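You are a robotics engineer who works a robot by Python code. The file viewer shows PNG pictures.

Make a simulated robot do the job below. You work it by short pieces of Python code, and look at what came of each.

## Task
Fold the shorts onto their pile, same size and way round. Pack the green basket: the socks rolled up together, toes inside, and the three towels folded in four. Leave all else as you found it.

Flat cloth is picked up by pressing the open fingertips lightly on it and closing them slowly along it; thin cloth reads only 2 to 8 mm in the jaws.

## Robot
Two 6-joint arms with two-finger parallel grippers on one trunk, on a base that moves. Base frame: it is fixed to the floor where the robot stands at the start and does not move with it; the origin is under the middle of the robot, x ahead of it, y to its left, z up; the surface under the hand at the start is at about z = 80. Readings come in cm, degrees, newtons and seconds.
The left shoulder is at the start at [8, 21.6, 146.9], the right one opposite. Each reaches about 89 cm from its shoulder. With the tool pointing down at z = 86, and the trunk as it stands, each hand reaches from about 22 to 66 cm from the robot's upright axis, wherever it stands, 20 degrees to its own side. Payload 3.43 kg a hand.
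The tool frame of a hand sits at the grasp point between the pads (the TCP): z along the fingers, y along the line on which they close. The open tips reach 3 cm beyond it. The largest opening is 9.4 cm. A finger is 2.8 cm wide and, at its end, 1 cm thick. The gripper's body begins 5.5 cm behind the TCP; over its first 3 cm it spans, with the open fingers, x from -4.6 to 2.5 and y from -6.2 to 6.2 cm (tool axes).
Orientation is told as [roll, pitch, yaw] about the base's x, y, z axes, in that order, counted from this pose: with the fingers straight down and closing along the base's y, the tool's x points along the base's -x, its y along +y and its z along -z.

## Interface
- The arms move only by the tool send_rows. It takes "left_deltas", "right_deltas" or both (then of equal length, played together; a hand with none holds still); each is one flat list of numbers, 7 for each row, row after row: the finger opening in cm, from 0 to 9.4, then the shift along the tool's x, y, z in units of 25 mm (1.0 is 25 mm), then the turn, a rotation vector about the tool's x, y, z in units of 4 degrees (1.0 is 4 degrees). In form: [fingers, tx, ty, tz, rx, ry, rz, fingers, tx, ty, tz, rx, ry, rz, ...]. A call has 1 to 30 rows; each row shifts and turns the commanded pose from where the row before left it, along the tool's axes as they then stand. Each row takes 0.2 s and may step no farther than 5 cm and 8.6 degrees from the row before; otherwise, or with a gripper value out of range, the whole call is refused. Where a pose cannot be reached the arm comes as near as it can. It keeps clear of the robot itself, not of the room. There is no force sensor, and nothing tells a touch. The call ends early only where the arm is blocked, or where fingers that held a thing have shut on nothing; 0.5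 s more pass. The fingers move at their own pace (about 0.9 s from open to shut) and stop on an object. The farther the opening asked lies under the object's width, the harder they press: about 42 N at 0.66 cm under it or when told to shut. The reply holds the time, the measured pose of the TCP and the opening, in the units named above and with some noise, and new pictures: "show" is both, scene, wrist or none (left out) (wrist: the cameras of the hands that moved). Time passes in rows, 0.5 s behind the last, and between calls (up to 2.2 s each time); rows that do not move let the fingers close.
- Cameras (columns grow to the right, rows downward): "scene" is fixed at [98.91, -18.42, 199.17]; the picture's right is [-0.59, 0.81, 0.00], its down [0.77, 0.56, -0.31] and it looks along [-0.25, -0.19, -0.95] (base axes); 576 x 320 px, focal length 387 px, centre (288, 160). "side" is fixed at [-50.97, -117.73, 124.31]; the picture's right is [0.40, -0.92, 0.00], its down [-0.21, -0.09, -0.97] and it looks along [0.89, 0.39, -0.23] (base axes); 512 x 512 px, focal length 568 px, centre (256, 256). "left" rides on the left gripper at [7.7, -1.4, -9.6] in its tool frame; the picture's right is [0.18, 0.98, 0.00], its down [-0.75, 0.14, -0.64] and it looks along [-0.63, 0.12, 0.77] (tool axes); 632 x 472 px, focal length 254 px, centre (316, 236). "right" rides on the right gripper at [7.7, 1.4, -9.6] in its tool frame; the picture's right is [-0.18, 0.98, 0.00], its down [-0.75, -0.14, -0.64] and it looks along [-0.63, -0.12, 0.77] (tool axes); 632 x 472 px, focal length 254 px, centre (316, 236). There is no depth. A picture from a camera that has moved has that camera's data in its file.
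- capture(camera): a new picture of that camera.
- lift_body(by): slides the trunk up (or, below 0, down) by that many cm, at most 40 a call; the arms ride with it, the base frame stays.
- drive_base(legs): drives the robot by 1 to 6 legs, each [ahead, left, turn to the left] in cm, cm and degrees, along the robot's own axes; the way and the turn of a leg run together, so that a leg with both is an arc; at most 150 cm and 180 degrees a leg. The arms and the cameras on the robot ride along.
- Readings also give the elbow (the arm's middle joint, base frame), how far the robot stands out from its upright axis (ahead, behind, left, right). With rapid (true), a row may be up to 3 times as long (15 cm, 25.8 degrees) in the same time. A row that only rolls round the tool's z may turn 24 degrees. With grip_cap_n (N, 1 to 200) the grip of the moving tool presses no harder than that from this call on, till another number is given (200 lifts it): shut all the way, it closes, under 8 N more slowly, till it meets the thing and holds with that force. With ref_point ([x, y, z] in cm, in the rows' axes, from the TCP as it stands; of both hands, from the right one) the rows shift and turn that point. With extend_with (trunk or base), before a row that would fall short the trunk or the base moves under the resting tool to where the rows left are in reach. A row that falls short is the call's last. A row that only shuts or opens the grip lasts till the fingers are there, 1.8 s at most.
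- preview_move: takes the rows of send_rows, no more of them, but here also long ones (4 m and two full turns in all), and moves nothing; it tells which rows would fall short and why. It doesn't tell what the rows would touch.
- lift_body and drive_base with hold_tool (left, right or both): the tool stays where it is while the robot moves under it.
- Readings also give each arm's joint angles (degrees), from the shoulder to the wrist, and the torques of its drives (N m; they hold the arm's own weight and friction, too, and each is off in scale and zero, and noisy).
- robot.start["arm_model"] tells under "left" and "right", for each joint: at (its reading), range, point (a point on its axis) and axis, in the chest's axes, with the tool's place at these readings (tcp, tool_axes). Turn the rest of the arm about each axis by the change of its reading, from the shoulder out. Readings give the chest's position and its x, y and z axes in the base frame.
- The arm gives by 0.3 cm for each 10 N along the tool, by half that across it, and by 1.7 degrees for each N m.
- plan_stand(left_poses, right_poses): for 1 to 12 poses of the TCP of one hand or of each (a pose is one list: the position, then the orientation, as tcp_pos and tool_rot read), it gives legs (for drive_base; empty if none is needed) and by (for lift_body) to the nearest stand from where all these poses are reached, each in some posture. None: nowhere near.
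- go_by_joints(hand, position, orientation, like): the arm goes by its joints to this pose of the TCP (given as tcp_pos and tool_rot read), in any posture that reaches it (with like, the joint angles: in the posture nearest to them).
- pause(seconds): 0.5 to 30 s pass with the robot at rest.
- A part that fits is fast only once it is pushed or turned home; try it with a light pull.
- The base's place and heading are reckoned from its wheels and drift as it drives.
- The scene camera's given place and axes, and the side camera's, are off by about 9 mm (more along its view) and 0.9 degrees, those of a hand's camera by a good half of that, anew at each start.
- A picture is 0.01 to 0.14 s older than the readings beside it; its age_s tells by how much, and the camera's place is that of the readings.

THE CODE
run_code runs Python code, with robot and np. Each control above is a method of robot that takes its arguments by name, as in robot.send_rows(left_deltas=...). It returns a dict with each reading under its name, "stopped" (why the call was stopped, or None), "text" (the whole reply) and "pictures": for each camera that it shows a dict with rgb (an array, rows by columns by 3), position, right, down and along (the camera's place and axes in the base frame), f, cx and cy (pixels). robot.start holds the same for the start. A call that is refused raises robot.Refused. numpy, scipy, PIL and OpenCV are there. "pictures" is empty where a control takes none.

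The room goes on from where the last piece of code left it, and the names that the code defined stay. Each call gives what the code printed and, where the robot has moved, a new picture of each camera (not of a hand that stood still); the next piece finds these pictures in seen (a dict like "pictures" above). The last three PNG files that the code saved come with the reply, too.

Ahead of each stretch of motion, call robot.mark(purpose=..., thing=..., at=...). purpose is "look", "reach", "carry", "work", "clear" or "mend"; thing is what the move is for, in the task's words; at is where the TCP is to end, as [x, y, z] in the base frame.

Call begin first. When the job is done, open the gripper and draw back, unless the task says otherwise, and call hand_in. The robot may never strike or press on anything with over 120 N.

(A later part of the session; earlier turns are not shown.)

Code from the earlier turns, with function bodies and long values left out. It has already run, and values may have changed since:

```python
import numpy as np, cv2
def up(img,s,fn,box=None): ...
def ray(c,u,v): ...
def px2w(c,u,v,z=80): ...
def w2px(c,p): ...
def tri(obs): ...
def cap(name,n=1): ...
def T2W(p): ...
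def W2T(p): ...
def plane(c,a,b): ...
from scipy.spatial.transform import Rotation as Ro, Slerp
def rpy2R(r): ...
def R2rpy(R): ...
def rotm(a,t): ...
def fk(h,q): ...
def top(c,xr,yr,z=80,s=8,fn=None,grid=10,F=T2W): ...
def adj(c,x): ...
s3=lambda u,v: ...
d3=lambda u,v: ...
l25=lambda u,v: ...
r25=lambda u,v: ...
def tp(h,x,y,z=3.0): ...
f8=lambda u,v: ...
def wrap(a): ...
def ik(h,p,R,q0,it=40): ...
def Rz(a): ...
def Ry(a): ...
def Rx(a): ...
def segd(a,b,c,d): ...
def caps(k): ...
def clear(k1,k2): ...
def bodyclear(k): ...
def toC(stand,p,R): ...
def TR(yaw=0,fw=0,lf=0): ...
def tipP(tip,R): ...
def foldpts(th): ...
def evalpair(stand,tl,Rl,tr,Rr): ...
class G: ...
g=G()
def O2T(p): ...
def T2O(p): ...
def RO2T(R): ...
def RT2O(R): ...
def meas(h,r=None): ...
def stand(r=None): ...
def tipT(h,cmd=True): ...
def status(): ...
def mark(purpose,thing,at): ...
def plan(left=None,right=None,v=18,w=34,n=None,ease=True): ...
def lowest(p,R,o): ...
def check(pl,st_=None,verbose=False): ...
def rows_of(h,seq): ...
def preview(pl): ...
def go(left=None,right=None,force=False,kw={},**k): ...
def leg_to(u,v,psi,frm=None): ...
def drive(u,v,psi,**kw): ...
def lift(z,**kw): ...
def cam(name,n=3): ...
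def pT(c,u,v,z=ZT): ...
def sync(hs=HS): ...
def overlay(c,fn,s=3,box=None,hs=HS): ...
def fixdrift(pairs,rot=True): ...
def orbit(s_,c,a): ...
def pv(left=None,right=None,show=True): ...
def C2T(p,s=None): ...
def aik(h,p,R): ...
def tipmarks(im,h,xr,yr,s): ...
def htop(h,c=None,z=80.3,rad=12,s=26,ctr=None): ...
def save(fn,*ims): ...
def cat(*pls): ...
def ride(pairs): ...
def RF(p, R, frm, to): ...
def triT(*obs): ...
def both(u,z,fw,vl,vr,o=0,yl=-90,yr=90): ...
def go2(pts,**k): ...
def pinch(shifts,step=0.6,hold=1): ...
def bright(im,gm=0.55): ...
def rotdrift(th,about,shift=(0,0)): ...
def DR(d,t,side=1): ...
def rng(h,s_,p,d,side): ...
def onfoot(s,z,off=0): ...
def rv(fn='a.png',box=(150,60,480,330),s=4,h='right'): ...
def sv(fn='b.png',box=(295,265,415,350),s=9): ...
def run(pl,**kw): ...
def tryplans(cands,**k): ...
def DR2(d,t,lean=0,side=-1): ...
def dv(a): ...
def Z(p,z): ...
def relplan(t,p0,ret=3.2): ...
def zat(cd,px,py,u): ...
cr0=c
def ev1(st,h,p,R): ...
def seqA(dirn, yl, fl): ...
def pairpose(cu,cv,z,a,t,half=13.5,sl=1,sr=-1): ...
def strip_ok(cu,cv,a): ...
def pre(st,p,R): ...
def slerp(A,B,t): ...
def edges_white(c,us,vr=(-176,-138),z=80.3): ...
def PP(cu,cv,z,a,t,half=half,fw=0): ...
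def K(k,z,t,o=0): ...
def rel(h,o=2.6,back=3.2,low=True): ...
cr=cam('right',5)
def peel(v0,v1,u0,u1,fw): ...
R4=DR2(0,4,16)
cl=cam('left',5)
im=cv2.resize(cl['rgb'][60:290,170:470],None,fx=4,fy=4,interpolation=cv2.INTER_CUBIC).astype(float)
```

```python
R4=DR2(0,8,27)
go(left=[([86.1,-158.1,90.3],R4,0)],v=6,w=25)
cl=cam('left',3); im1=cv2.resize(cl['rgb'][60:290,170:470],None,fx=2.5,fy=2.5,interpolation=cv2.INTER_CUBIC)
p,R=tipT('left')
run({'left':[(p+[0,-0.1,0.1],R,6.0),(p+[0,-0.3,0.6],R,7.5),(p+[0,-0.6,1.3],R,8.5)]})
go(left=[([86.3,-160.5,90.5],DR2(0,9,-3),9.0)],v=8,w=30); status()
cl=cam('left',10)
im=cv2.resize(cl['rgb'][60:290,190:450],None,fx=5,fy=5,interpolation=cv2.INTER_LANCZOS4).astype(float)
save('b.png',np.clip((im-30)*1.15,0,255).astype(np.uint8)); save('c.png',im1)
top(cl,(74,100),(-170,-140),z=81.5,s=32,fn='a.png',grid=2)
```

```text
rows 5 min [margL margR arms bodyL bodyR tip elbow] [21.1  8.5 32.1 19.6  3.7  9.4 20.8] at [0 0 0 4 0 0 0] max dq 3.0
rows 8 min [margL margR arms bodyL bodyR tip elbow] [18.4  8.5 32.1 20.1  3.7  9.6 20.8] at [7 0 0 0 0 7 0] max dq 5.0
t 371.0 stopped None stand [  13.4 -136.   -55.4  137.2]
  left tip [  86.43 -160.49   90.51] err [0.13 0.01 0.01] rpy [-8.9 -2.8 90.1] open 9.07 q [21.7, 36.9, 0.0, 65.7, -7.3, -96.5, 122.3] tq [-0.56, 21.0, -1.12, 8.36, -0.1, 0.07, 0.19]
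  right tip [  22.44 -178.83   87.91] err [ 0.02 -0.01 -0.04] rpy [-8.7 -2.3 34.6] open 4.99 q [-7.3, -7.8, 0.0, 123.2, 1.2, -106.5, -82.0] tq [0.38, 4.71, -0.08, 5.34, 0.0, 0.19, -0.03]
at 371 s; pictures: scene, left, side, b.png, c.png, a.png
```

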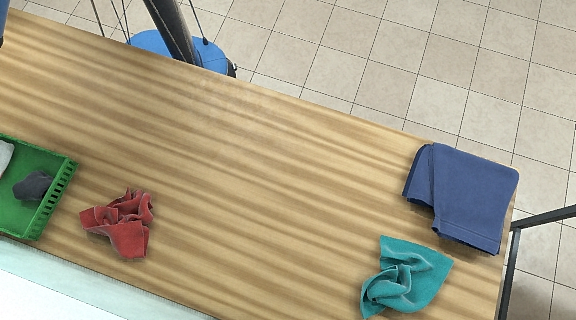

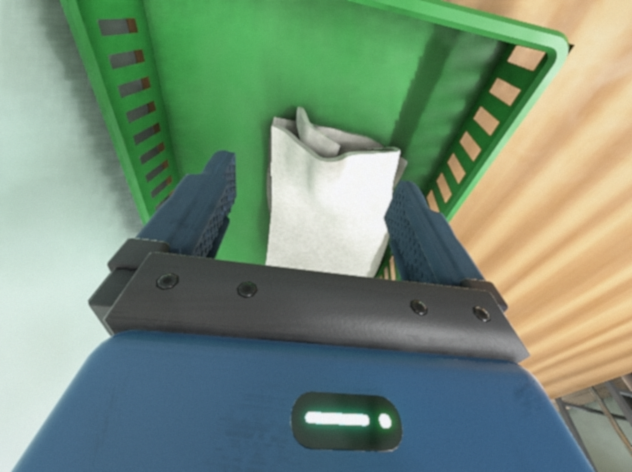

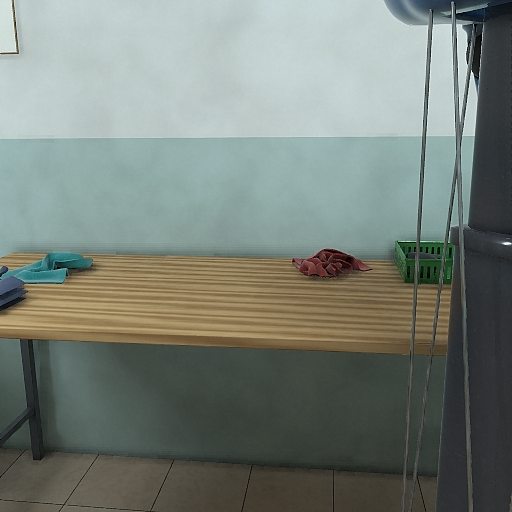

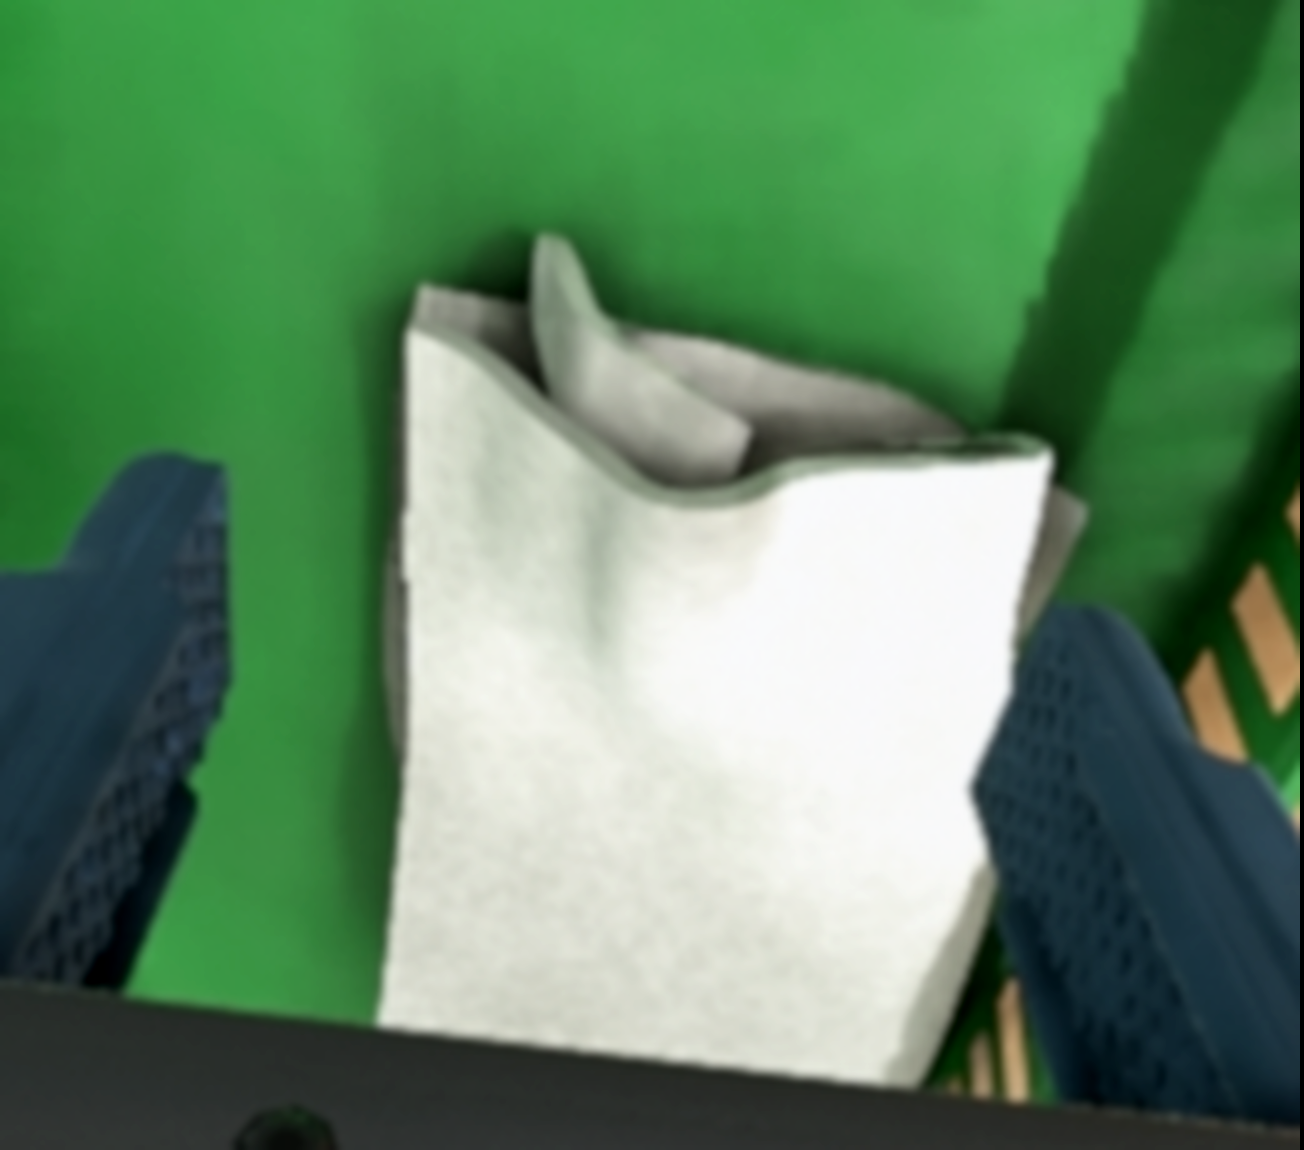

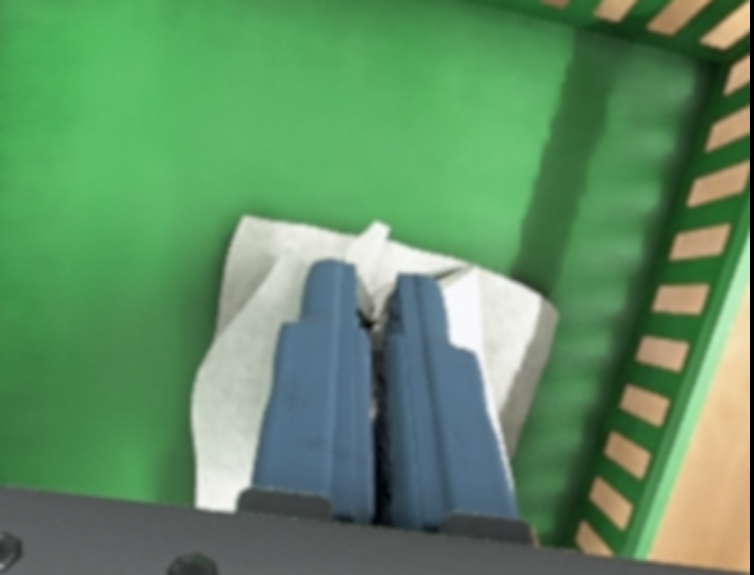

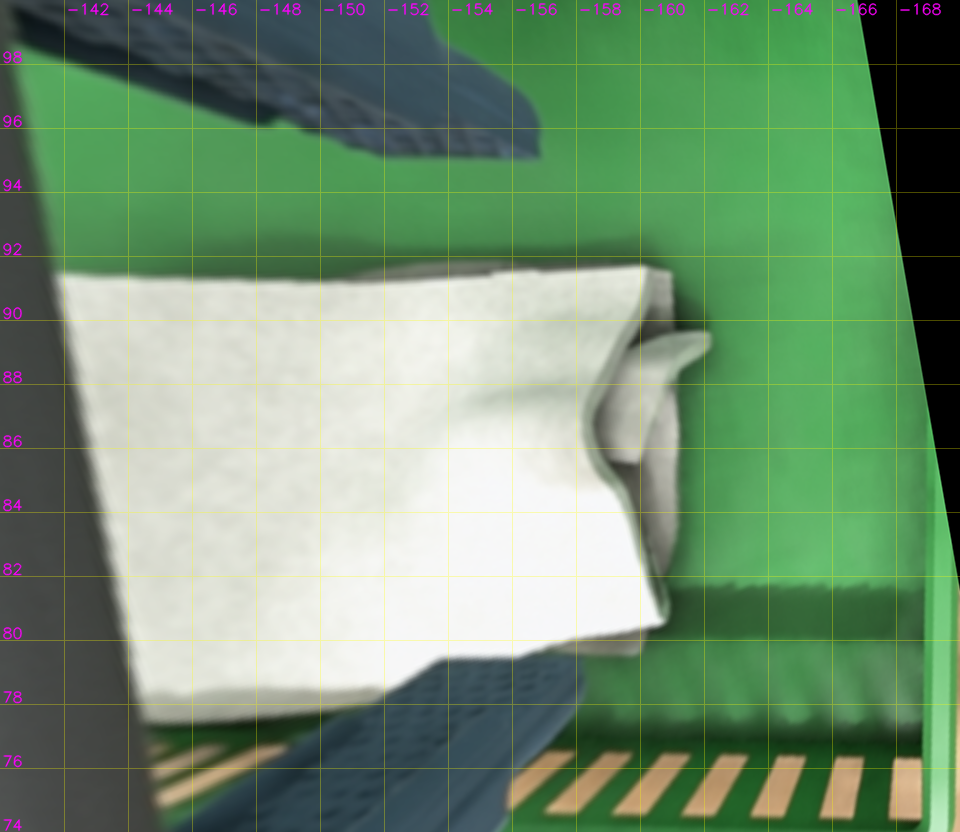

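```python
Rs=DR2(0,10,2)
mark('mend','white towel',[91.8,-162.5,80.9])
go(left=[([86.8,-162.5,85],Rs,0.6),([87.3,-162.8,81.3],Rs,0.6),([88.6,-162.7,81.0],Rs,0.6),([91.6,-162.3,81.0],DR2(0,15,4),0.6),([92.0,-162.4,83.5],DR2(0,15,4),0.6),([88,-160.5,90.5],DR2(0,10,-1),7.0)],v=8,w=25); status()
cl=cam('left',10)
im=cv2.resize(cl['rgb'][60:290,190:450],None,fx=5,fy=5,interpolation=cv2.INTER_LANCZOS4).astype(float)
save('b.png',np.clip((im-30)*1.15,0,255).astype(np.uint8))
top(cl,(74,100),(-170,-140),z=81.5,s=32,fn='a.png',grid=2)
```

```text
rows 18 min [margL margR arms bodyL bodyR tip elbow] [ 5.2  8.5 32.1 23.7  3.7  0.6 20.8] at [9 0 0 2 0 9 0] max dq 8.0
t 374.9 stopped None stand [  13.4 -136.   -55.4  137.2]
  left tip [  88.07 -160.48   90.47] err [ 0.07  0.02 -0.03] rpy [-10.1  -0.8  89.9] open 7.0 q [23.1, 38.0, 0.0, 63.5, -6.1, -93.4, 121.4] tq [-0.91, 21.69, -0.96, 7.84, -0.11, 0.14, 0.15]
  right tip [  22.44 -178.83   87.91] err [ 0.02 -0.01 -0.04] rpy [-8.7 -2.3 34.6] open 4.99 q [-7.3, -7.8, 0.0, 123.2, 1.2, -106.5, -82.0] tq [0.3, 4.4, -0.27, 5.46, -0.01, 0.28, -0.03]
at 375 s; pictures: scene, left, side, b.png, a.png
```

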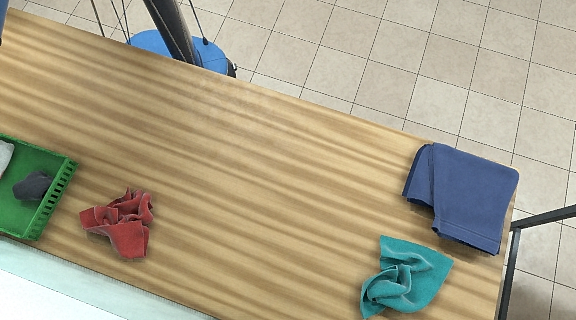

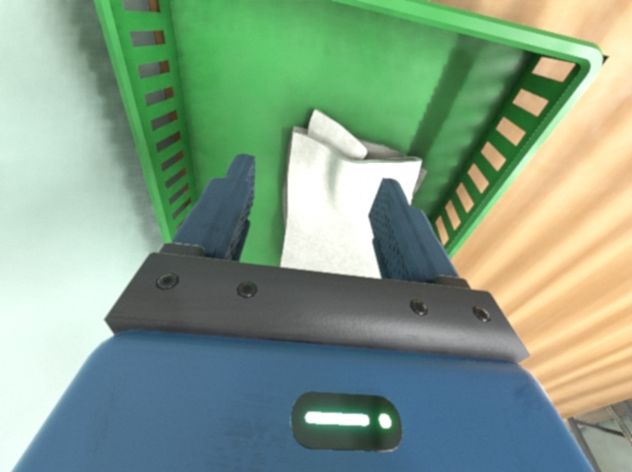

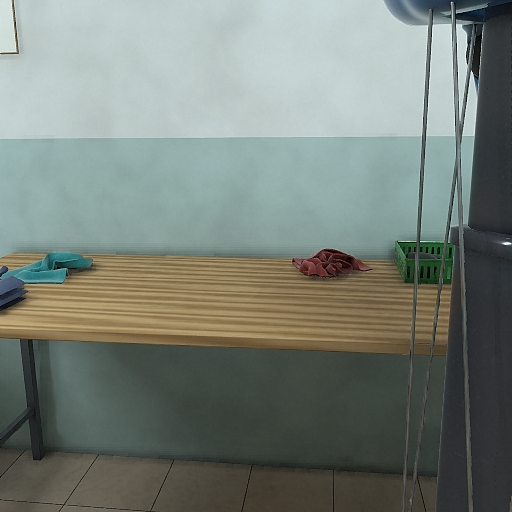

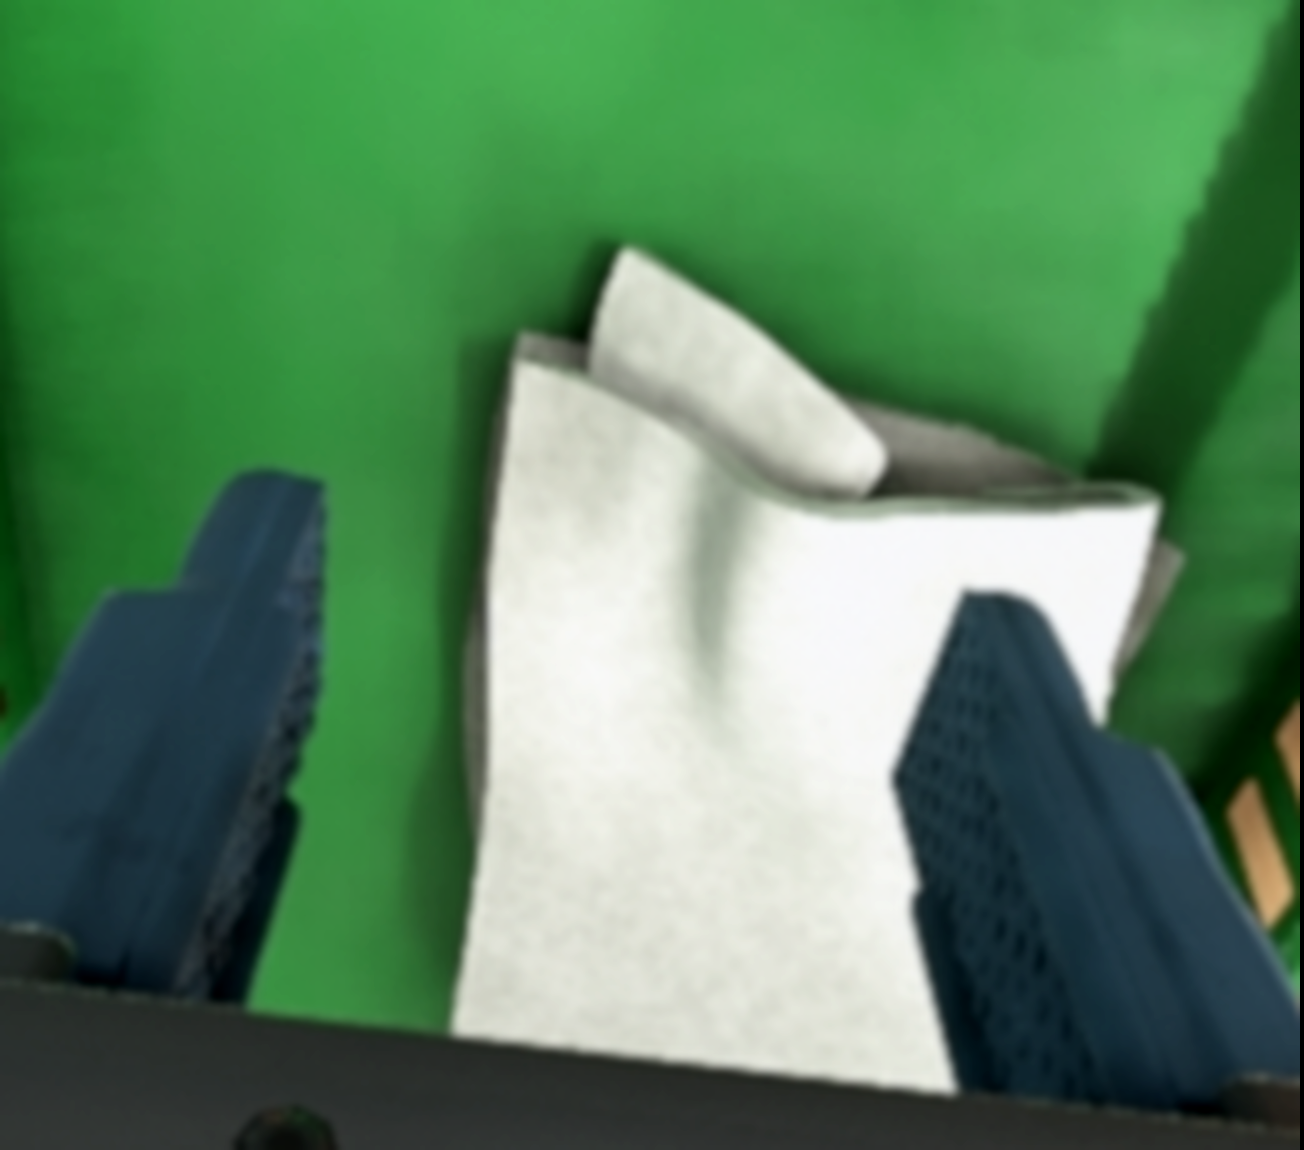

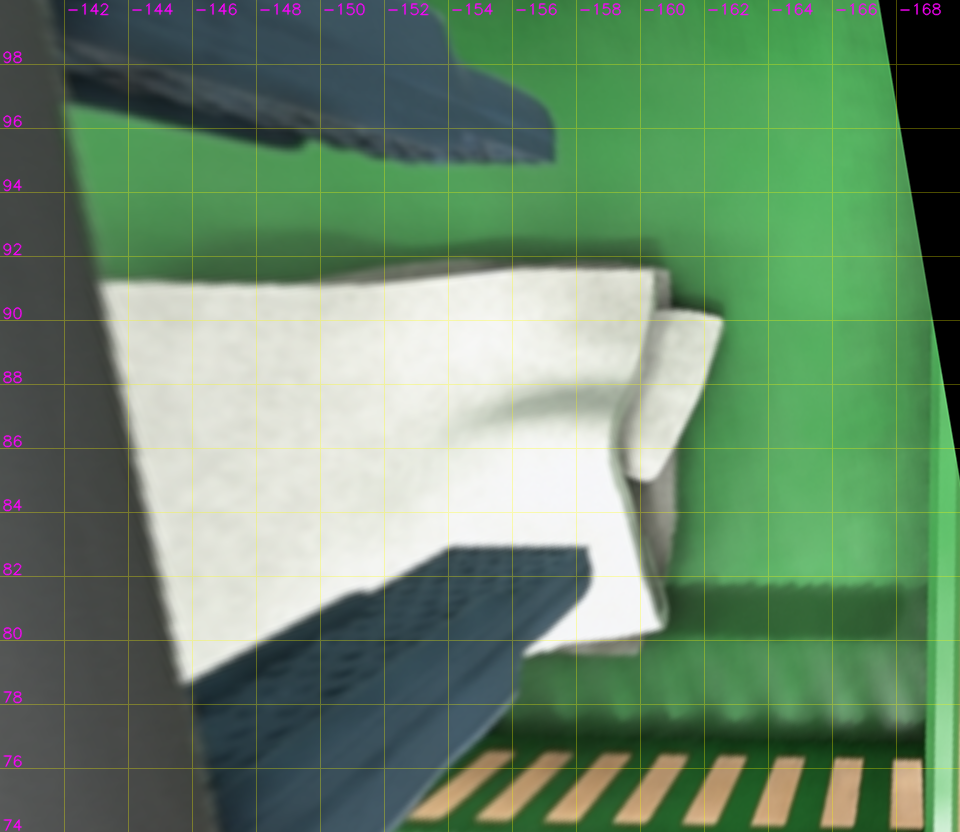

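```python
cs=cam('scene',16); cd=cam('side',16); CS0,CD0=cs,cd
def zoom(c,box,s,gain=1.0,off=0): 
    im=cv2.resize(c['rgb'][box[1]:box[3],box[0]:box[2]],None,fx=s,fy=s,interpolation=cv2.INTER_LANCZOS4).astype(float); return np.clip((im-off)*gain,0,255).astype(np.uint8)
save('a.png',zoom(cs,(70,175,170,270),11,1.35))
save('b.png',zoom(cd,(285,240,380,285),13,1.5))
save('c.png',zoom(cr0,(70,165,230,330),7,1.3))
```

```text
at 375 s; pictures: a.png, b.png, c.png
```

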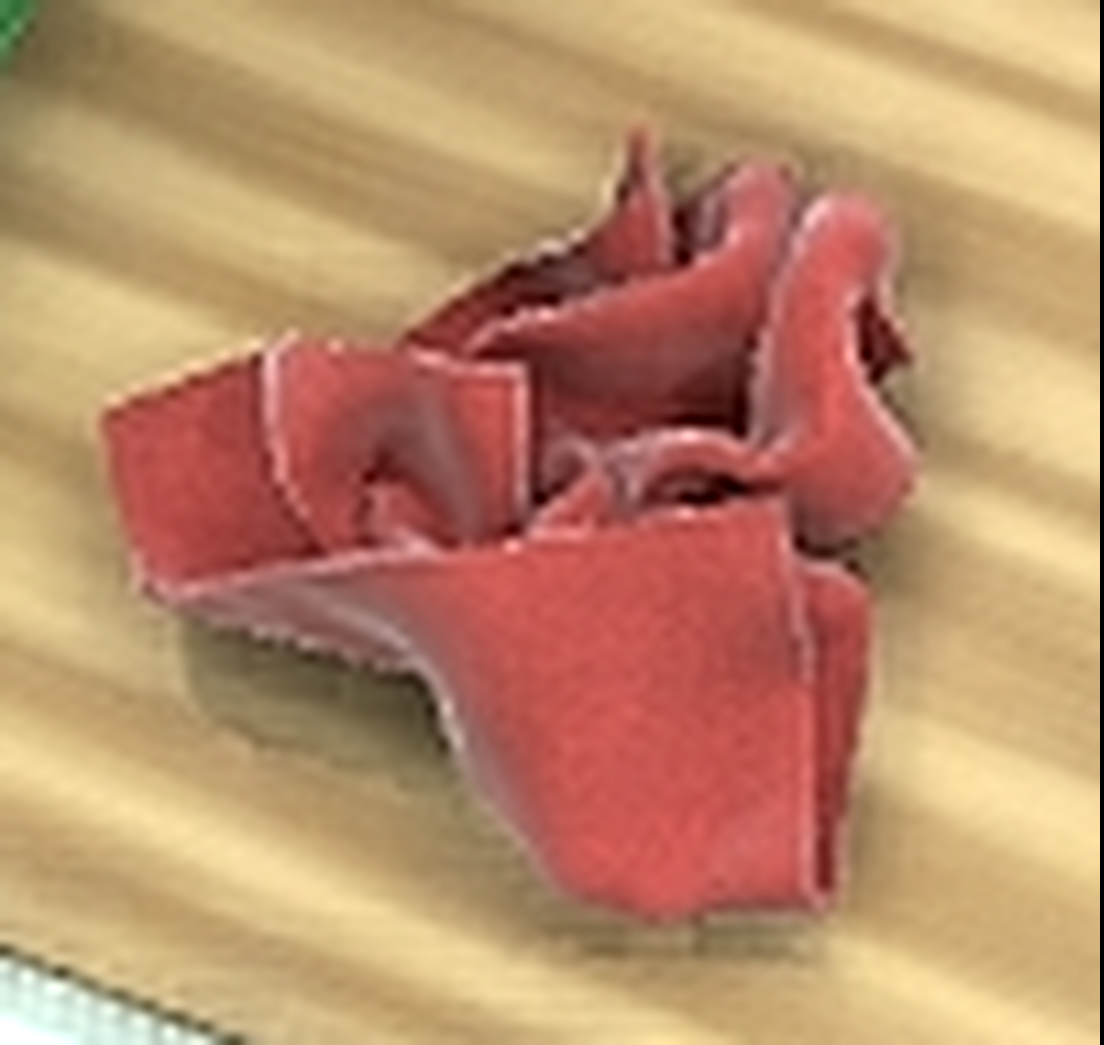

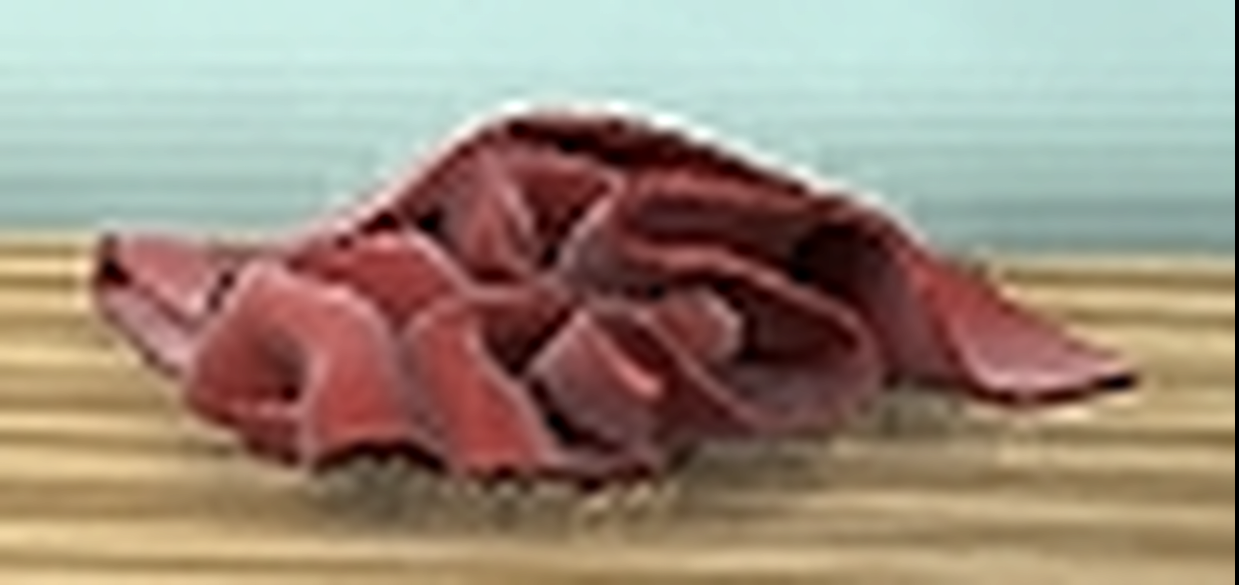

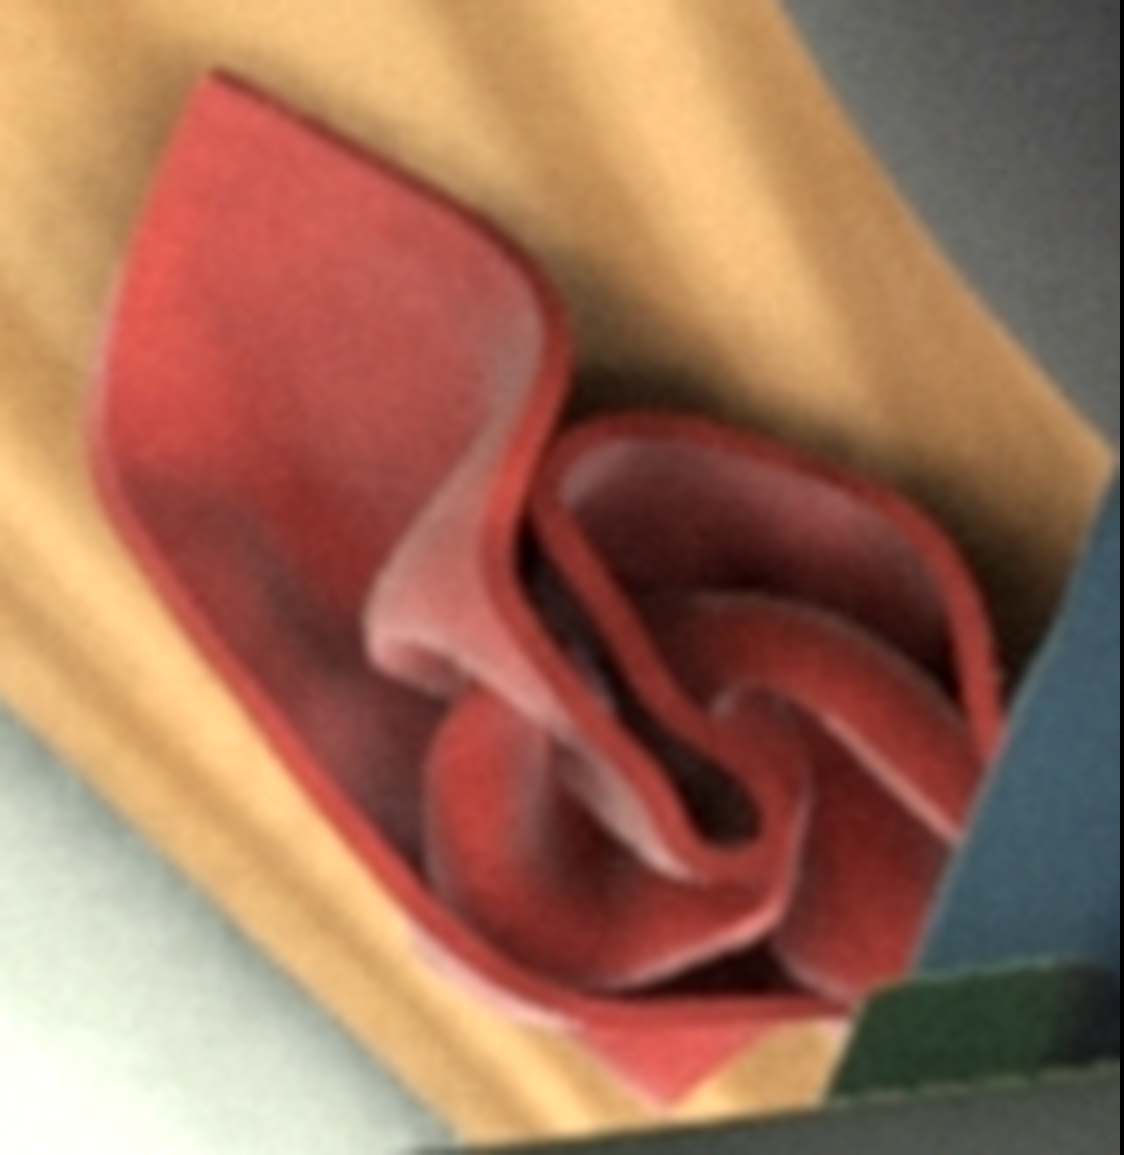

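```python
def sp(x,y): return (CS0,70+x/11,175+y/11)
def dp(x,y): return (CD0,285+x/13,240+y/13)
print('C1',triT(sp(100,415),dp(1138,378)), triT(sp(100,415),(cr0,70+213/7,165+70/7)))
print('C3?',triT(sp(640,128),dp(660,390)),triT(sp(640,128),dp(585,310)))
print('C2',triT(sp(782,500),dp(290,245)))
print('edge bend',triT(sp(265,355),(cr0,70+520/7,165+260/7)))
for st in ((13,-100,8,131),(13,-100,8,137.2),(14,-103,10,133),(14,-103,15,133),(14,-105,10,129)):
    print(st,[round(ev1(st,'right',[88,-110.5,80.5],TR(132,fw,0))[0]) for fw in (0,10,20)],[round(ev1(st,'left',[79,-103,82],TR(-90,fw,-8))[0]) for fw in (0,10,20)])
```

```text
C1 (array([  90.6, -112.9,   80.1]), [array([0.4, 0.1]), array([ 0.4, -0.2])]) (array([  90.4, -112.2,   81.2]), [array([ 1.1, -0.4]), array([-4.2, -1.3])])
C3? (array([  78.4, -101.4,   82.6]), [array([-0.1, -0.1]), array([-0.1,  0. ])]) (array([  78.6, -100. ,   84.6]), [array([1.2, 0.3]), array([ 1.1, -0.5])])
C2 (array([ 86.6, -92.7,  83.8]), [array([-0.6, -0.1]), array([-0.4,  0.2])])
edge bend (array([  87.5, -108.8,   81.3]), [array([ 0.6, -0.3]), array([-1.9, -0.5])])
(13, -100, 8, 131) [-9, 9, 24] [-8, 9, 24]
(13, -100, 8, 137.2) [-22, -5, 9] [-20, -4, 9]
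(14, -103, 10, 133) [-8, 10, 24] [-6, 11, 25]
(14, -103, 15, 133) [1, 18, 33] [-15, 2, 16]
(14, -105, 10, 129) [-2, 16, 31] [4, 21, 29]
at 375 s; pictures: none, as the robot has not moved
```

```python
stR=(14,-104,12,stand()[3])
pL,RL=np.array([68,-93.,96]),TR(-30,16,-4); pR,RR=np.array([70,-118.,96]),TR(75,14,0)
e=evalpair(stR,pL,RL,pR,RR); print(np.round(e[:4],1),np.round(e[4]),np.round(e[5]))
l=pre(stR,pL,RL); r=pre(stR,pR,RR); print(l[0],r[0])
pl_,Rl_=tipT('left'); pr_,Rr_=tipT('right')
mark('reach','red towel',pR)
go(left=[([72,-167,95],Ro.from_rotvec(np.radians([-3,-4,0])).as_matrix()@slerp(Rl_,l[1],0.4),5),(l[0],l[1],3.5)],right=[((pr_+r[0])/2,slerp(Rr_,r[1],0.5),4.2),(r[0],r[1],3.5)],v=22,w=40)
drive(14,-104,12)
cl=cam('left',5); cr=cam('right',5); save('a.png',cl['rgb'],cr['rgb'])
```

```text
[ 9.4  1.6 12.7 10.3] [ -25.   21.    0.  101.    0. -106.  -17.] [   4.   12.    0.  116.   -2. -113.  -68.]
[  44.37442378 -181.6052917    96.        ] [  22.07205266 -193.07718092   96.        ]
rows 26 min [margL margR arms bodyL bodyR tip elbow] [-4.6  1.6 12.7 10.3  3.8  7.5 20.8] at [ 7 25 25 25  0  0  2] max dq 352.0
Traceback (most recent call last):
  File "code137", line 7, in <module>
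    go(left=[([72,-167,95],Ro.from_rotvec(np.radians([-3,-4,0])).as_matrix()@slerp(Rl_,l[1],0.4),5),(l[0],l[1],3.5)],right=[((pr_+r[0])/2,slerp(Rr_,r[1],0.5),4.2),(r[0],r[1],3.5)],v=22,w=40)
    ~~^^^^^^^^^^^^^^^^^^^^^^^^^^^^^^^^^^^^^^^^^^^^^^^^^^^^^^^^^^^^^^^^^^^^^^^^^^^^^^^^^^^^^^^^^^^^^^^^^^^^^^^^^^^^^^^^^^^^^^^^^^^^^^^^^^^^^^^^^^^^^^^^^^^^^^^^^^^^^^^^^^^^^^^^^^^^^^^^^^^^^^^^
  File "code13", line 105, in go
    if not force and (min(m[:2])<0.5 or m[2]<-1): raise RuntimeError('plan not safe')
                                                  ^^^^^^^^^^^^^^^^^^^^^^^^^^^^^^^^^^^
RuntimeError: plan not safe
at 375 s; pictures: none, as the robot has not moved
```

```python
go(left=[([80,-165,93],TR(55,10,-4),6.5),([65,-173,96],TR(-15,12,-8),5),(l[0],l[1],3.5)],right=[(pr_+(r[0]-pr_)*0.2,slerp(Rr_,r[1],0.2),4.6),(pr_+(r[0]-pr_)*0.55,slerp(Rr_,r[1],0.55),4.2),(r[0],r[1],3.5)],v=22,w=42)
drive(14,-104,12)
cl=cam('left',5); cr=cam('right',5); save('a.png',cl['rgb'],cr['rgb'])
```

```text
rows 27 min [margL margR arms bodyL bodyR tip elbow] [ 6.5  1.6 12.7 10.3  3.8  7.5 20.8] at [16 26 26 26  0  0  2] max dq 6.0
t 386.2 stopped stopped in leg 1: the robot was blocked (the scanner: something stands in the base's way); the commanded pose is now the measured one stand [  17.2 -128.1  -37.8  137.2]
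  left tip [  60.51 -162.27   95.94] err [0. 0. 0.] rpy [  4.8 -16.  -80.5] open 3.6 q [-24.8, 21.0, 0.0, 101.2, 0.2, -105.4, -17.0] tq [-1.22, 16.67, -0.86, 7.3, 0.12, 0.27, 0.15]
  right tip [  42.58 -179.97   96.  ] err [0. 0. 0.] rpy [-13.4  -3.7  25.6] open 3.49 q [4.0, 11.7, 0.0, 115.8, -2.0, -113.6, -68.0] tq [0.2, 8.93, -0.17, 5.04, -0.07, 0.4, -0.02]
at 386 s; pictures: scene, right, left, side, a.png
```

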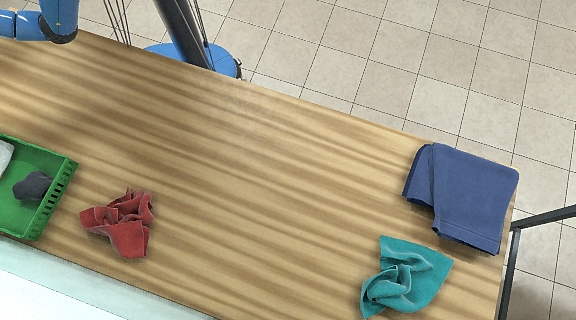

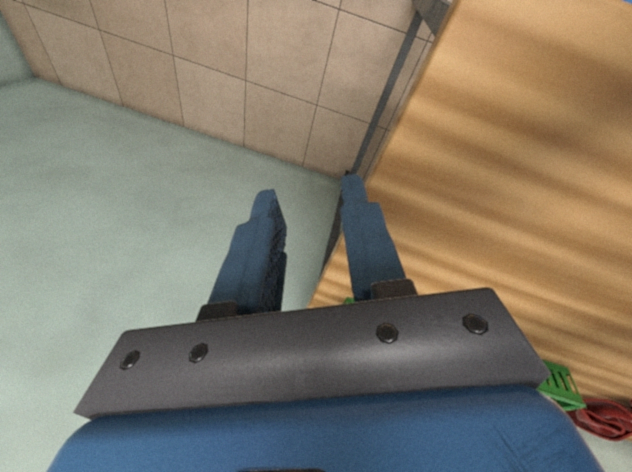

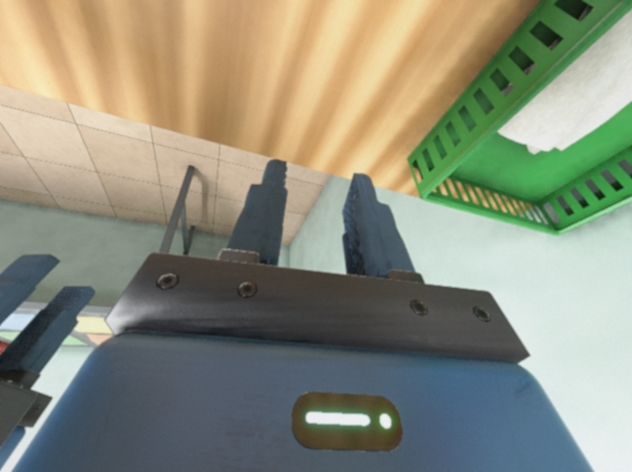

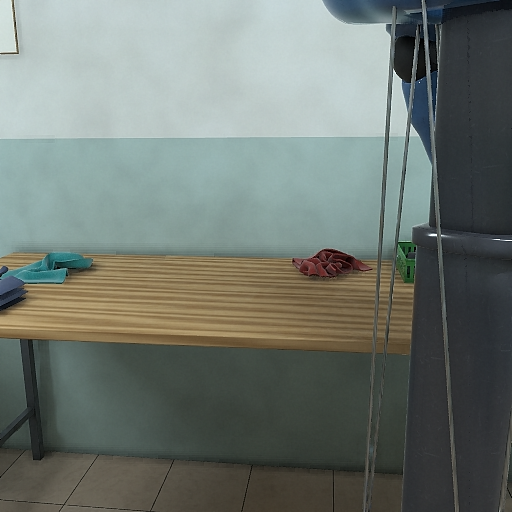

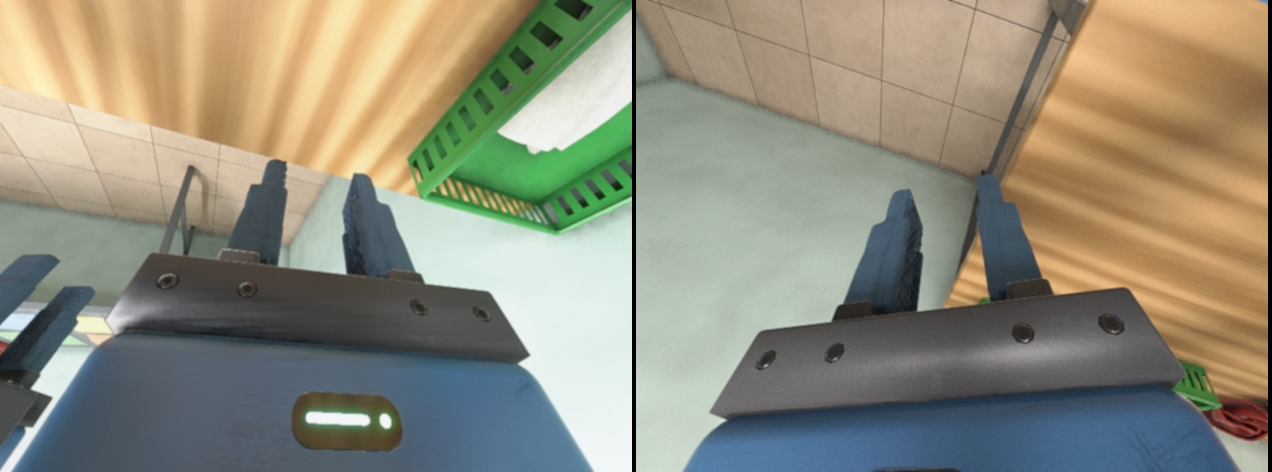

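```python
def drive2(*pts,**kw):
    s=list(stand()); legs=[]
    for p in pts: legs.append(leg_to(*p,frm=s)); s=[*p,s[3]]
    g.r=robot.drive_base(legs=legs,**kw); sync(); status()
mark('reach','red towel',pR)
drive2((11.5,-116,-14),(13.5,-104,12))
cl=cam('left',5); cr=cam('right',5); save('a.png',cl['rgb'],cr['rgb'])
```

```text
t 389.7 stopped None stand [  13.2 -103.5   13.2  137.2]
  left tip [ 67.03 -91.29  95.95] err [0. 0. 0.] rpy [  4.8 -16.  -29.5] open 3.6 q [-24.8, 21.0, 0.0, 101.2, 0.2, -105.4, -17.0] tq [-1.38, 16.31, -0.8, 7.51, 0.12, 0.35, 0.13]
  right tip [  69.51 -116.38   96.03] err [0. 0. 0.] rpy [-13.5  -3.7  76.6] open 3.49 q [4.0, 11.7, 0.0, 115.8, -2.0, -113.6, -68.0] tq [0.3, 8.95, -0.18, 5.01, -0.08, 0.39, -0.01]
at 390 s; pictures: scene, right, left, side, a.png
```

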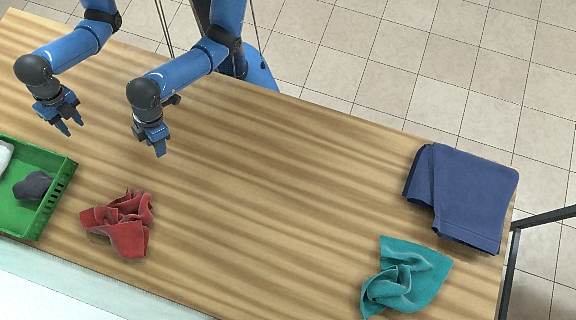

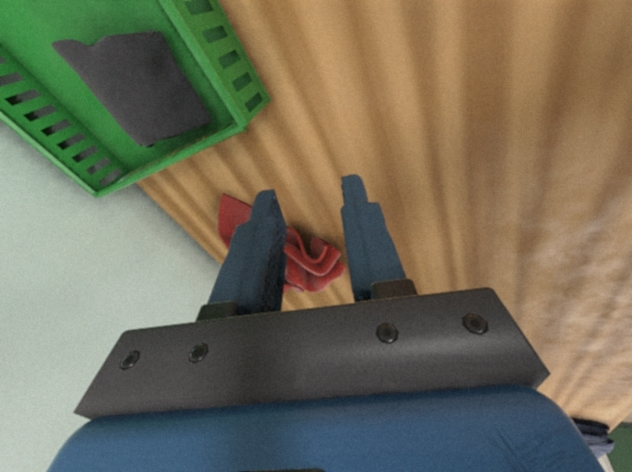

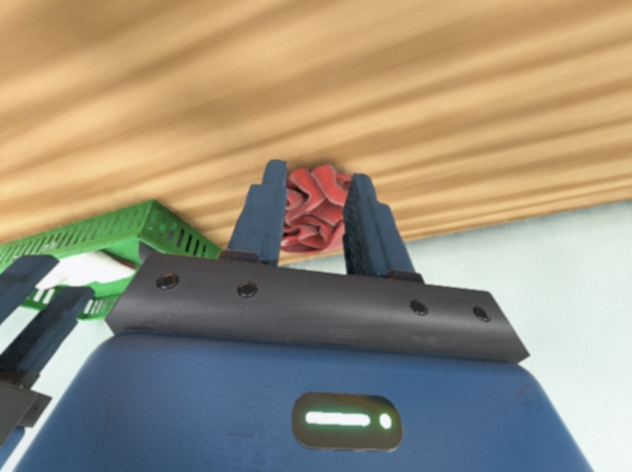

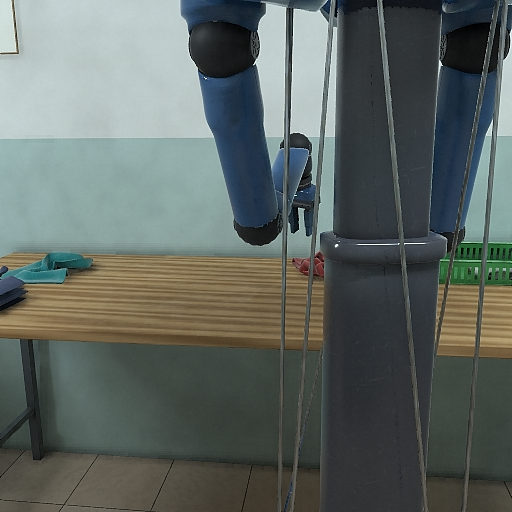

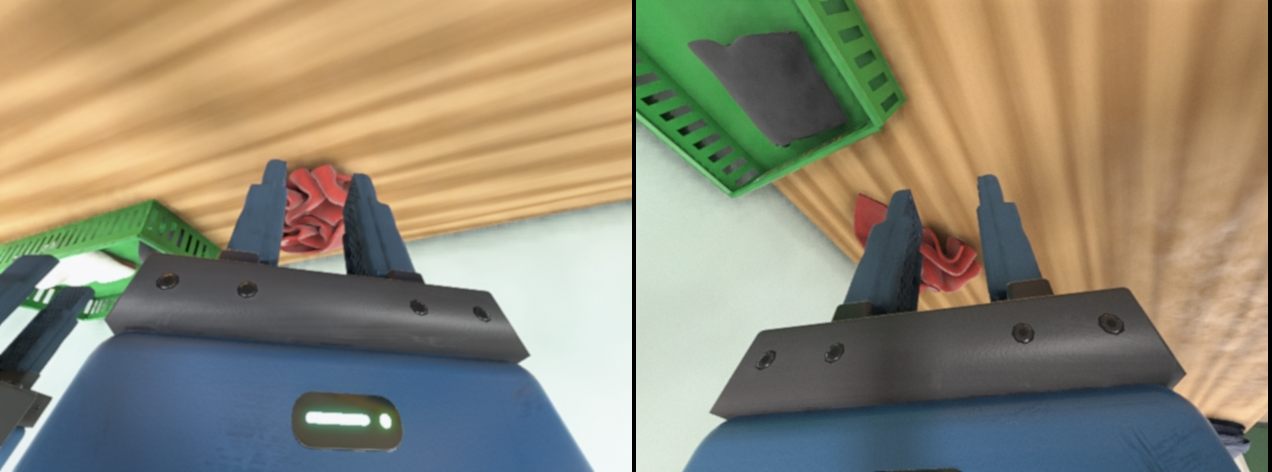

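```python
a1=pT(cr,270,99,80); a2=pT(cl,155,199,80); a3=pT(cr,97,196,86.7); a4=pT(cr,223,194,80.8); print(a1,a2,a3,a4)
save('a.png',zoom(cr,(200,170,370,305),7,1.4)); save('b.png',zoom(cl,(260,145,380,270),8,1.1))
```

```text
[  76.95834558 -119.71271586   80.        ] [  76.77167859 -119.67462778   80.        ] [ 102.70251628 -119.43761584   86.7       ] [  90.27872645 -111.70458981   80.8       ]
at 390 s; pictures: a.png, b.png
```

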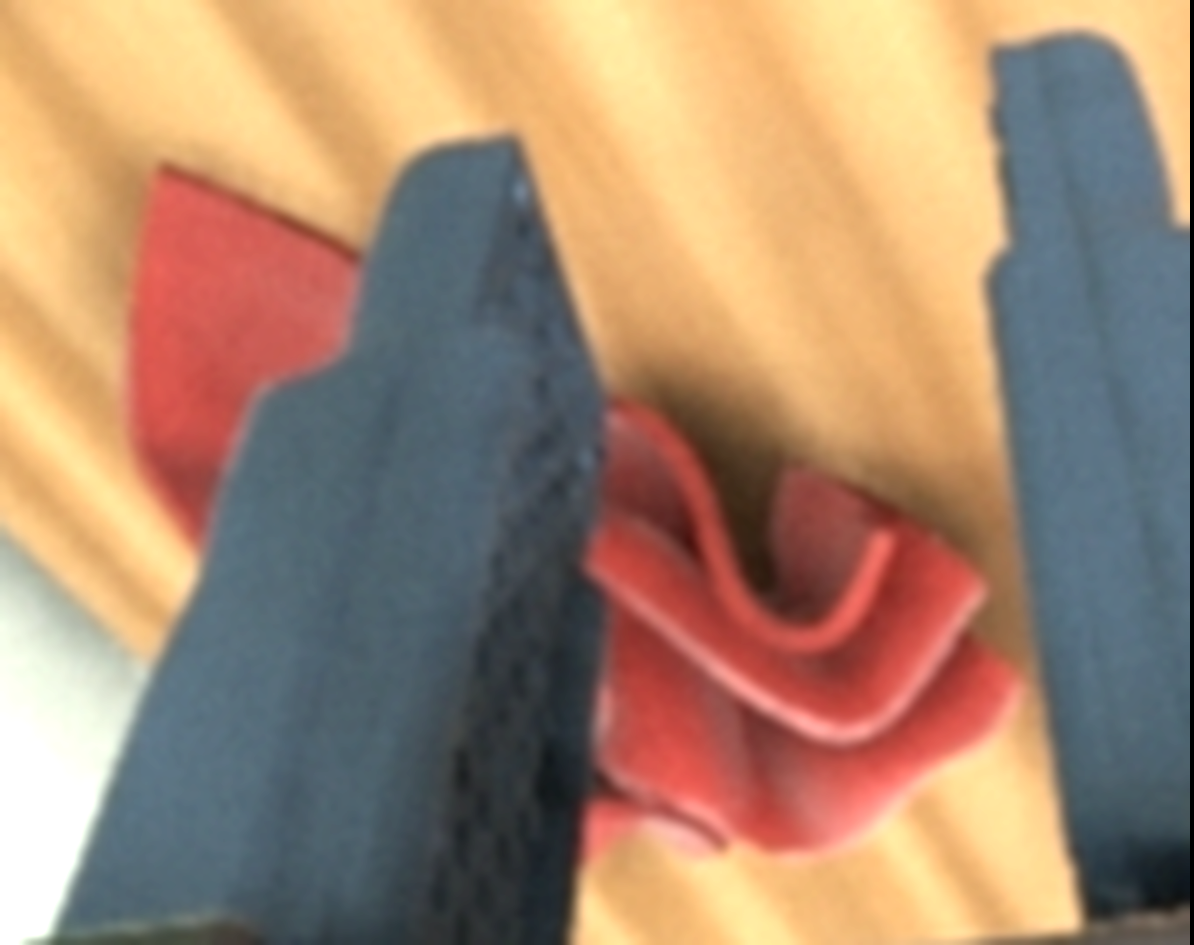

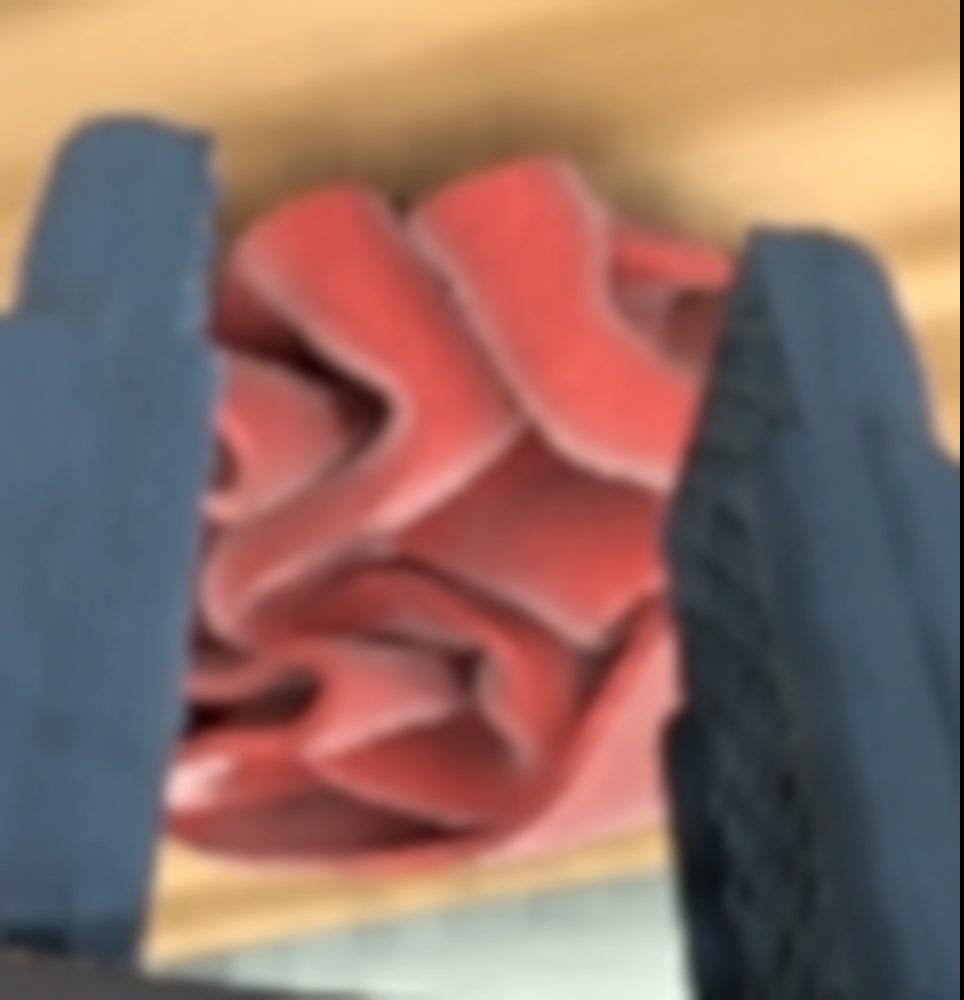

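```python
fixdrift([([76.85,-119.7],[76.5,-120.6]),([102.7,-119.45],[102.3,-120.4]),([90.3,-111.7],[90.2,-112.6])],rot=False); sync()
crA=cam('right',5); clA=cam('left',5)
print('C3',triT((crA,200+888/7,170+532/7),sp(640,128)),'C1',triT((crA,200+162/7,170+166/7),sp(100,415)))
mark('reach','red towel',[88,-111,81])
go(left=[([75.5,-96,92],TR(-30,10,-6),5.0)],right=[([83.5,-118,90.5],TR(110,14,0),5.0)],v=15,w=35); status()
clB=cam('left',6); crB=cam('right',6); save('a.png',zoom(clB,(160,60,480,290),4,1.1)); save('b.png',zoom(crB,(150,60,470,330),4,1.3))
```

```text
drift [-4.65 -0.46  2.81] shift [-0.28 -0.92] 0 resid [[0.07, -0.02], [0.12, 0.03], [-0.18, -0.02]]
C3 (array([  78.3, -101.2,   82.8]), [array([-1.3, -0.1]), array([ 0.5, -0.4])]) C1 (array([  90.5, -112.6,   80.5]), [array([-1.7, -0.2]), array([ 0.8, -0.3])])
rows 8 min [margL margR arms bodyL bodyR tip elbow] [10.2  2.5 12.7 10.6 11.4  9.6 22.7] at [0 0 7 0 0 7 0] max dq 7.0
t 392.7 stopped None stand [  13.  -104.5   13.2  137.2]
  left tip [ 75.54 -96.01  92.04] err [ 0.04 -0.01  0.04] rpy [ -0.1 -11.7 -30. ] open 5.1 q [-25.2, 37.9, 0.0, 66.4, 3.7, -93.1, -17.4] tq [-1.32, 21.34, -1.12, 8.06, 0.16, 0.16, 0.05]
  right tip [  83.47 -118.05   90.49] err [-0.03 -0.05 -0.01] rpy [-13.2   4.5 109.5] open 5.09 q [7.1, 29.4, 0.0, 77.9, -1.2, -93.3, -104.1] tq [-0.04, 13.82, -0.2, 5.7, -0.11, 0.34, 0.01]
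at 393 s; pictures: scene, right, left, side, a.png, b.png
```

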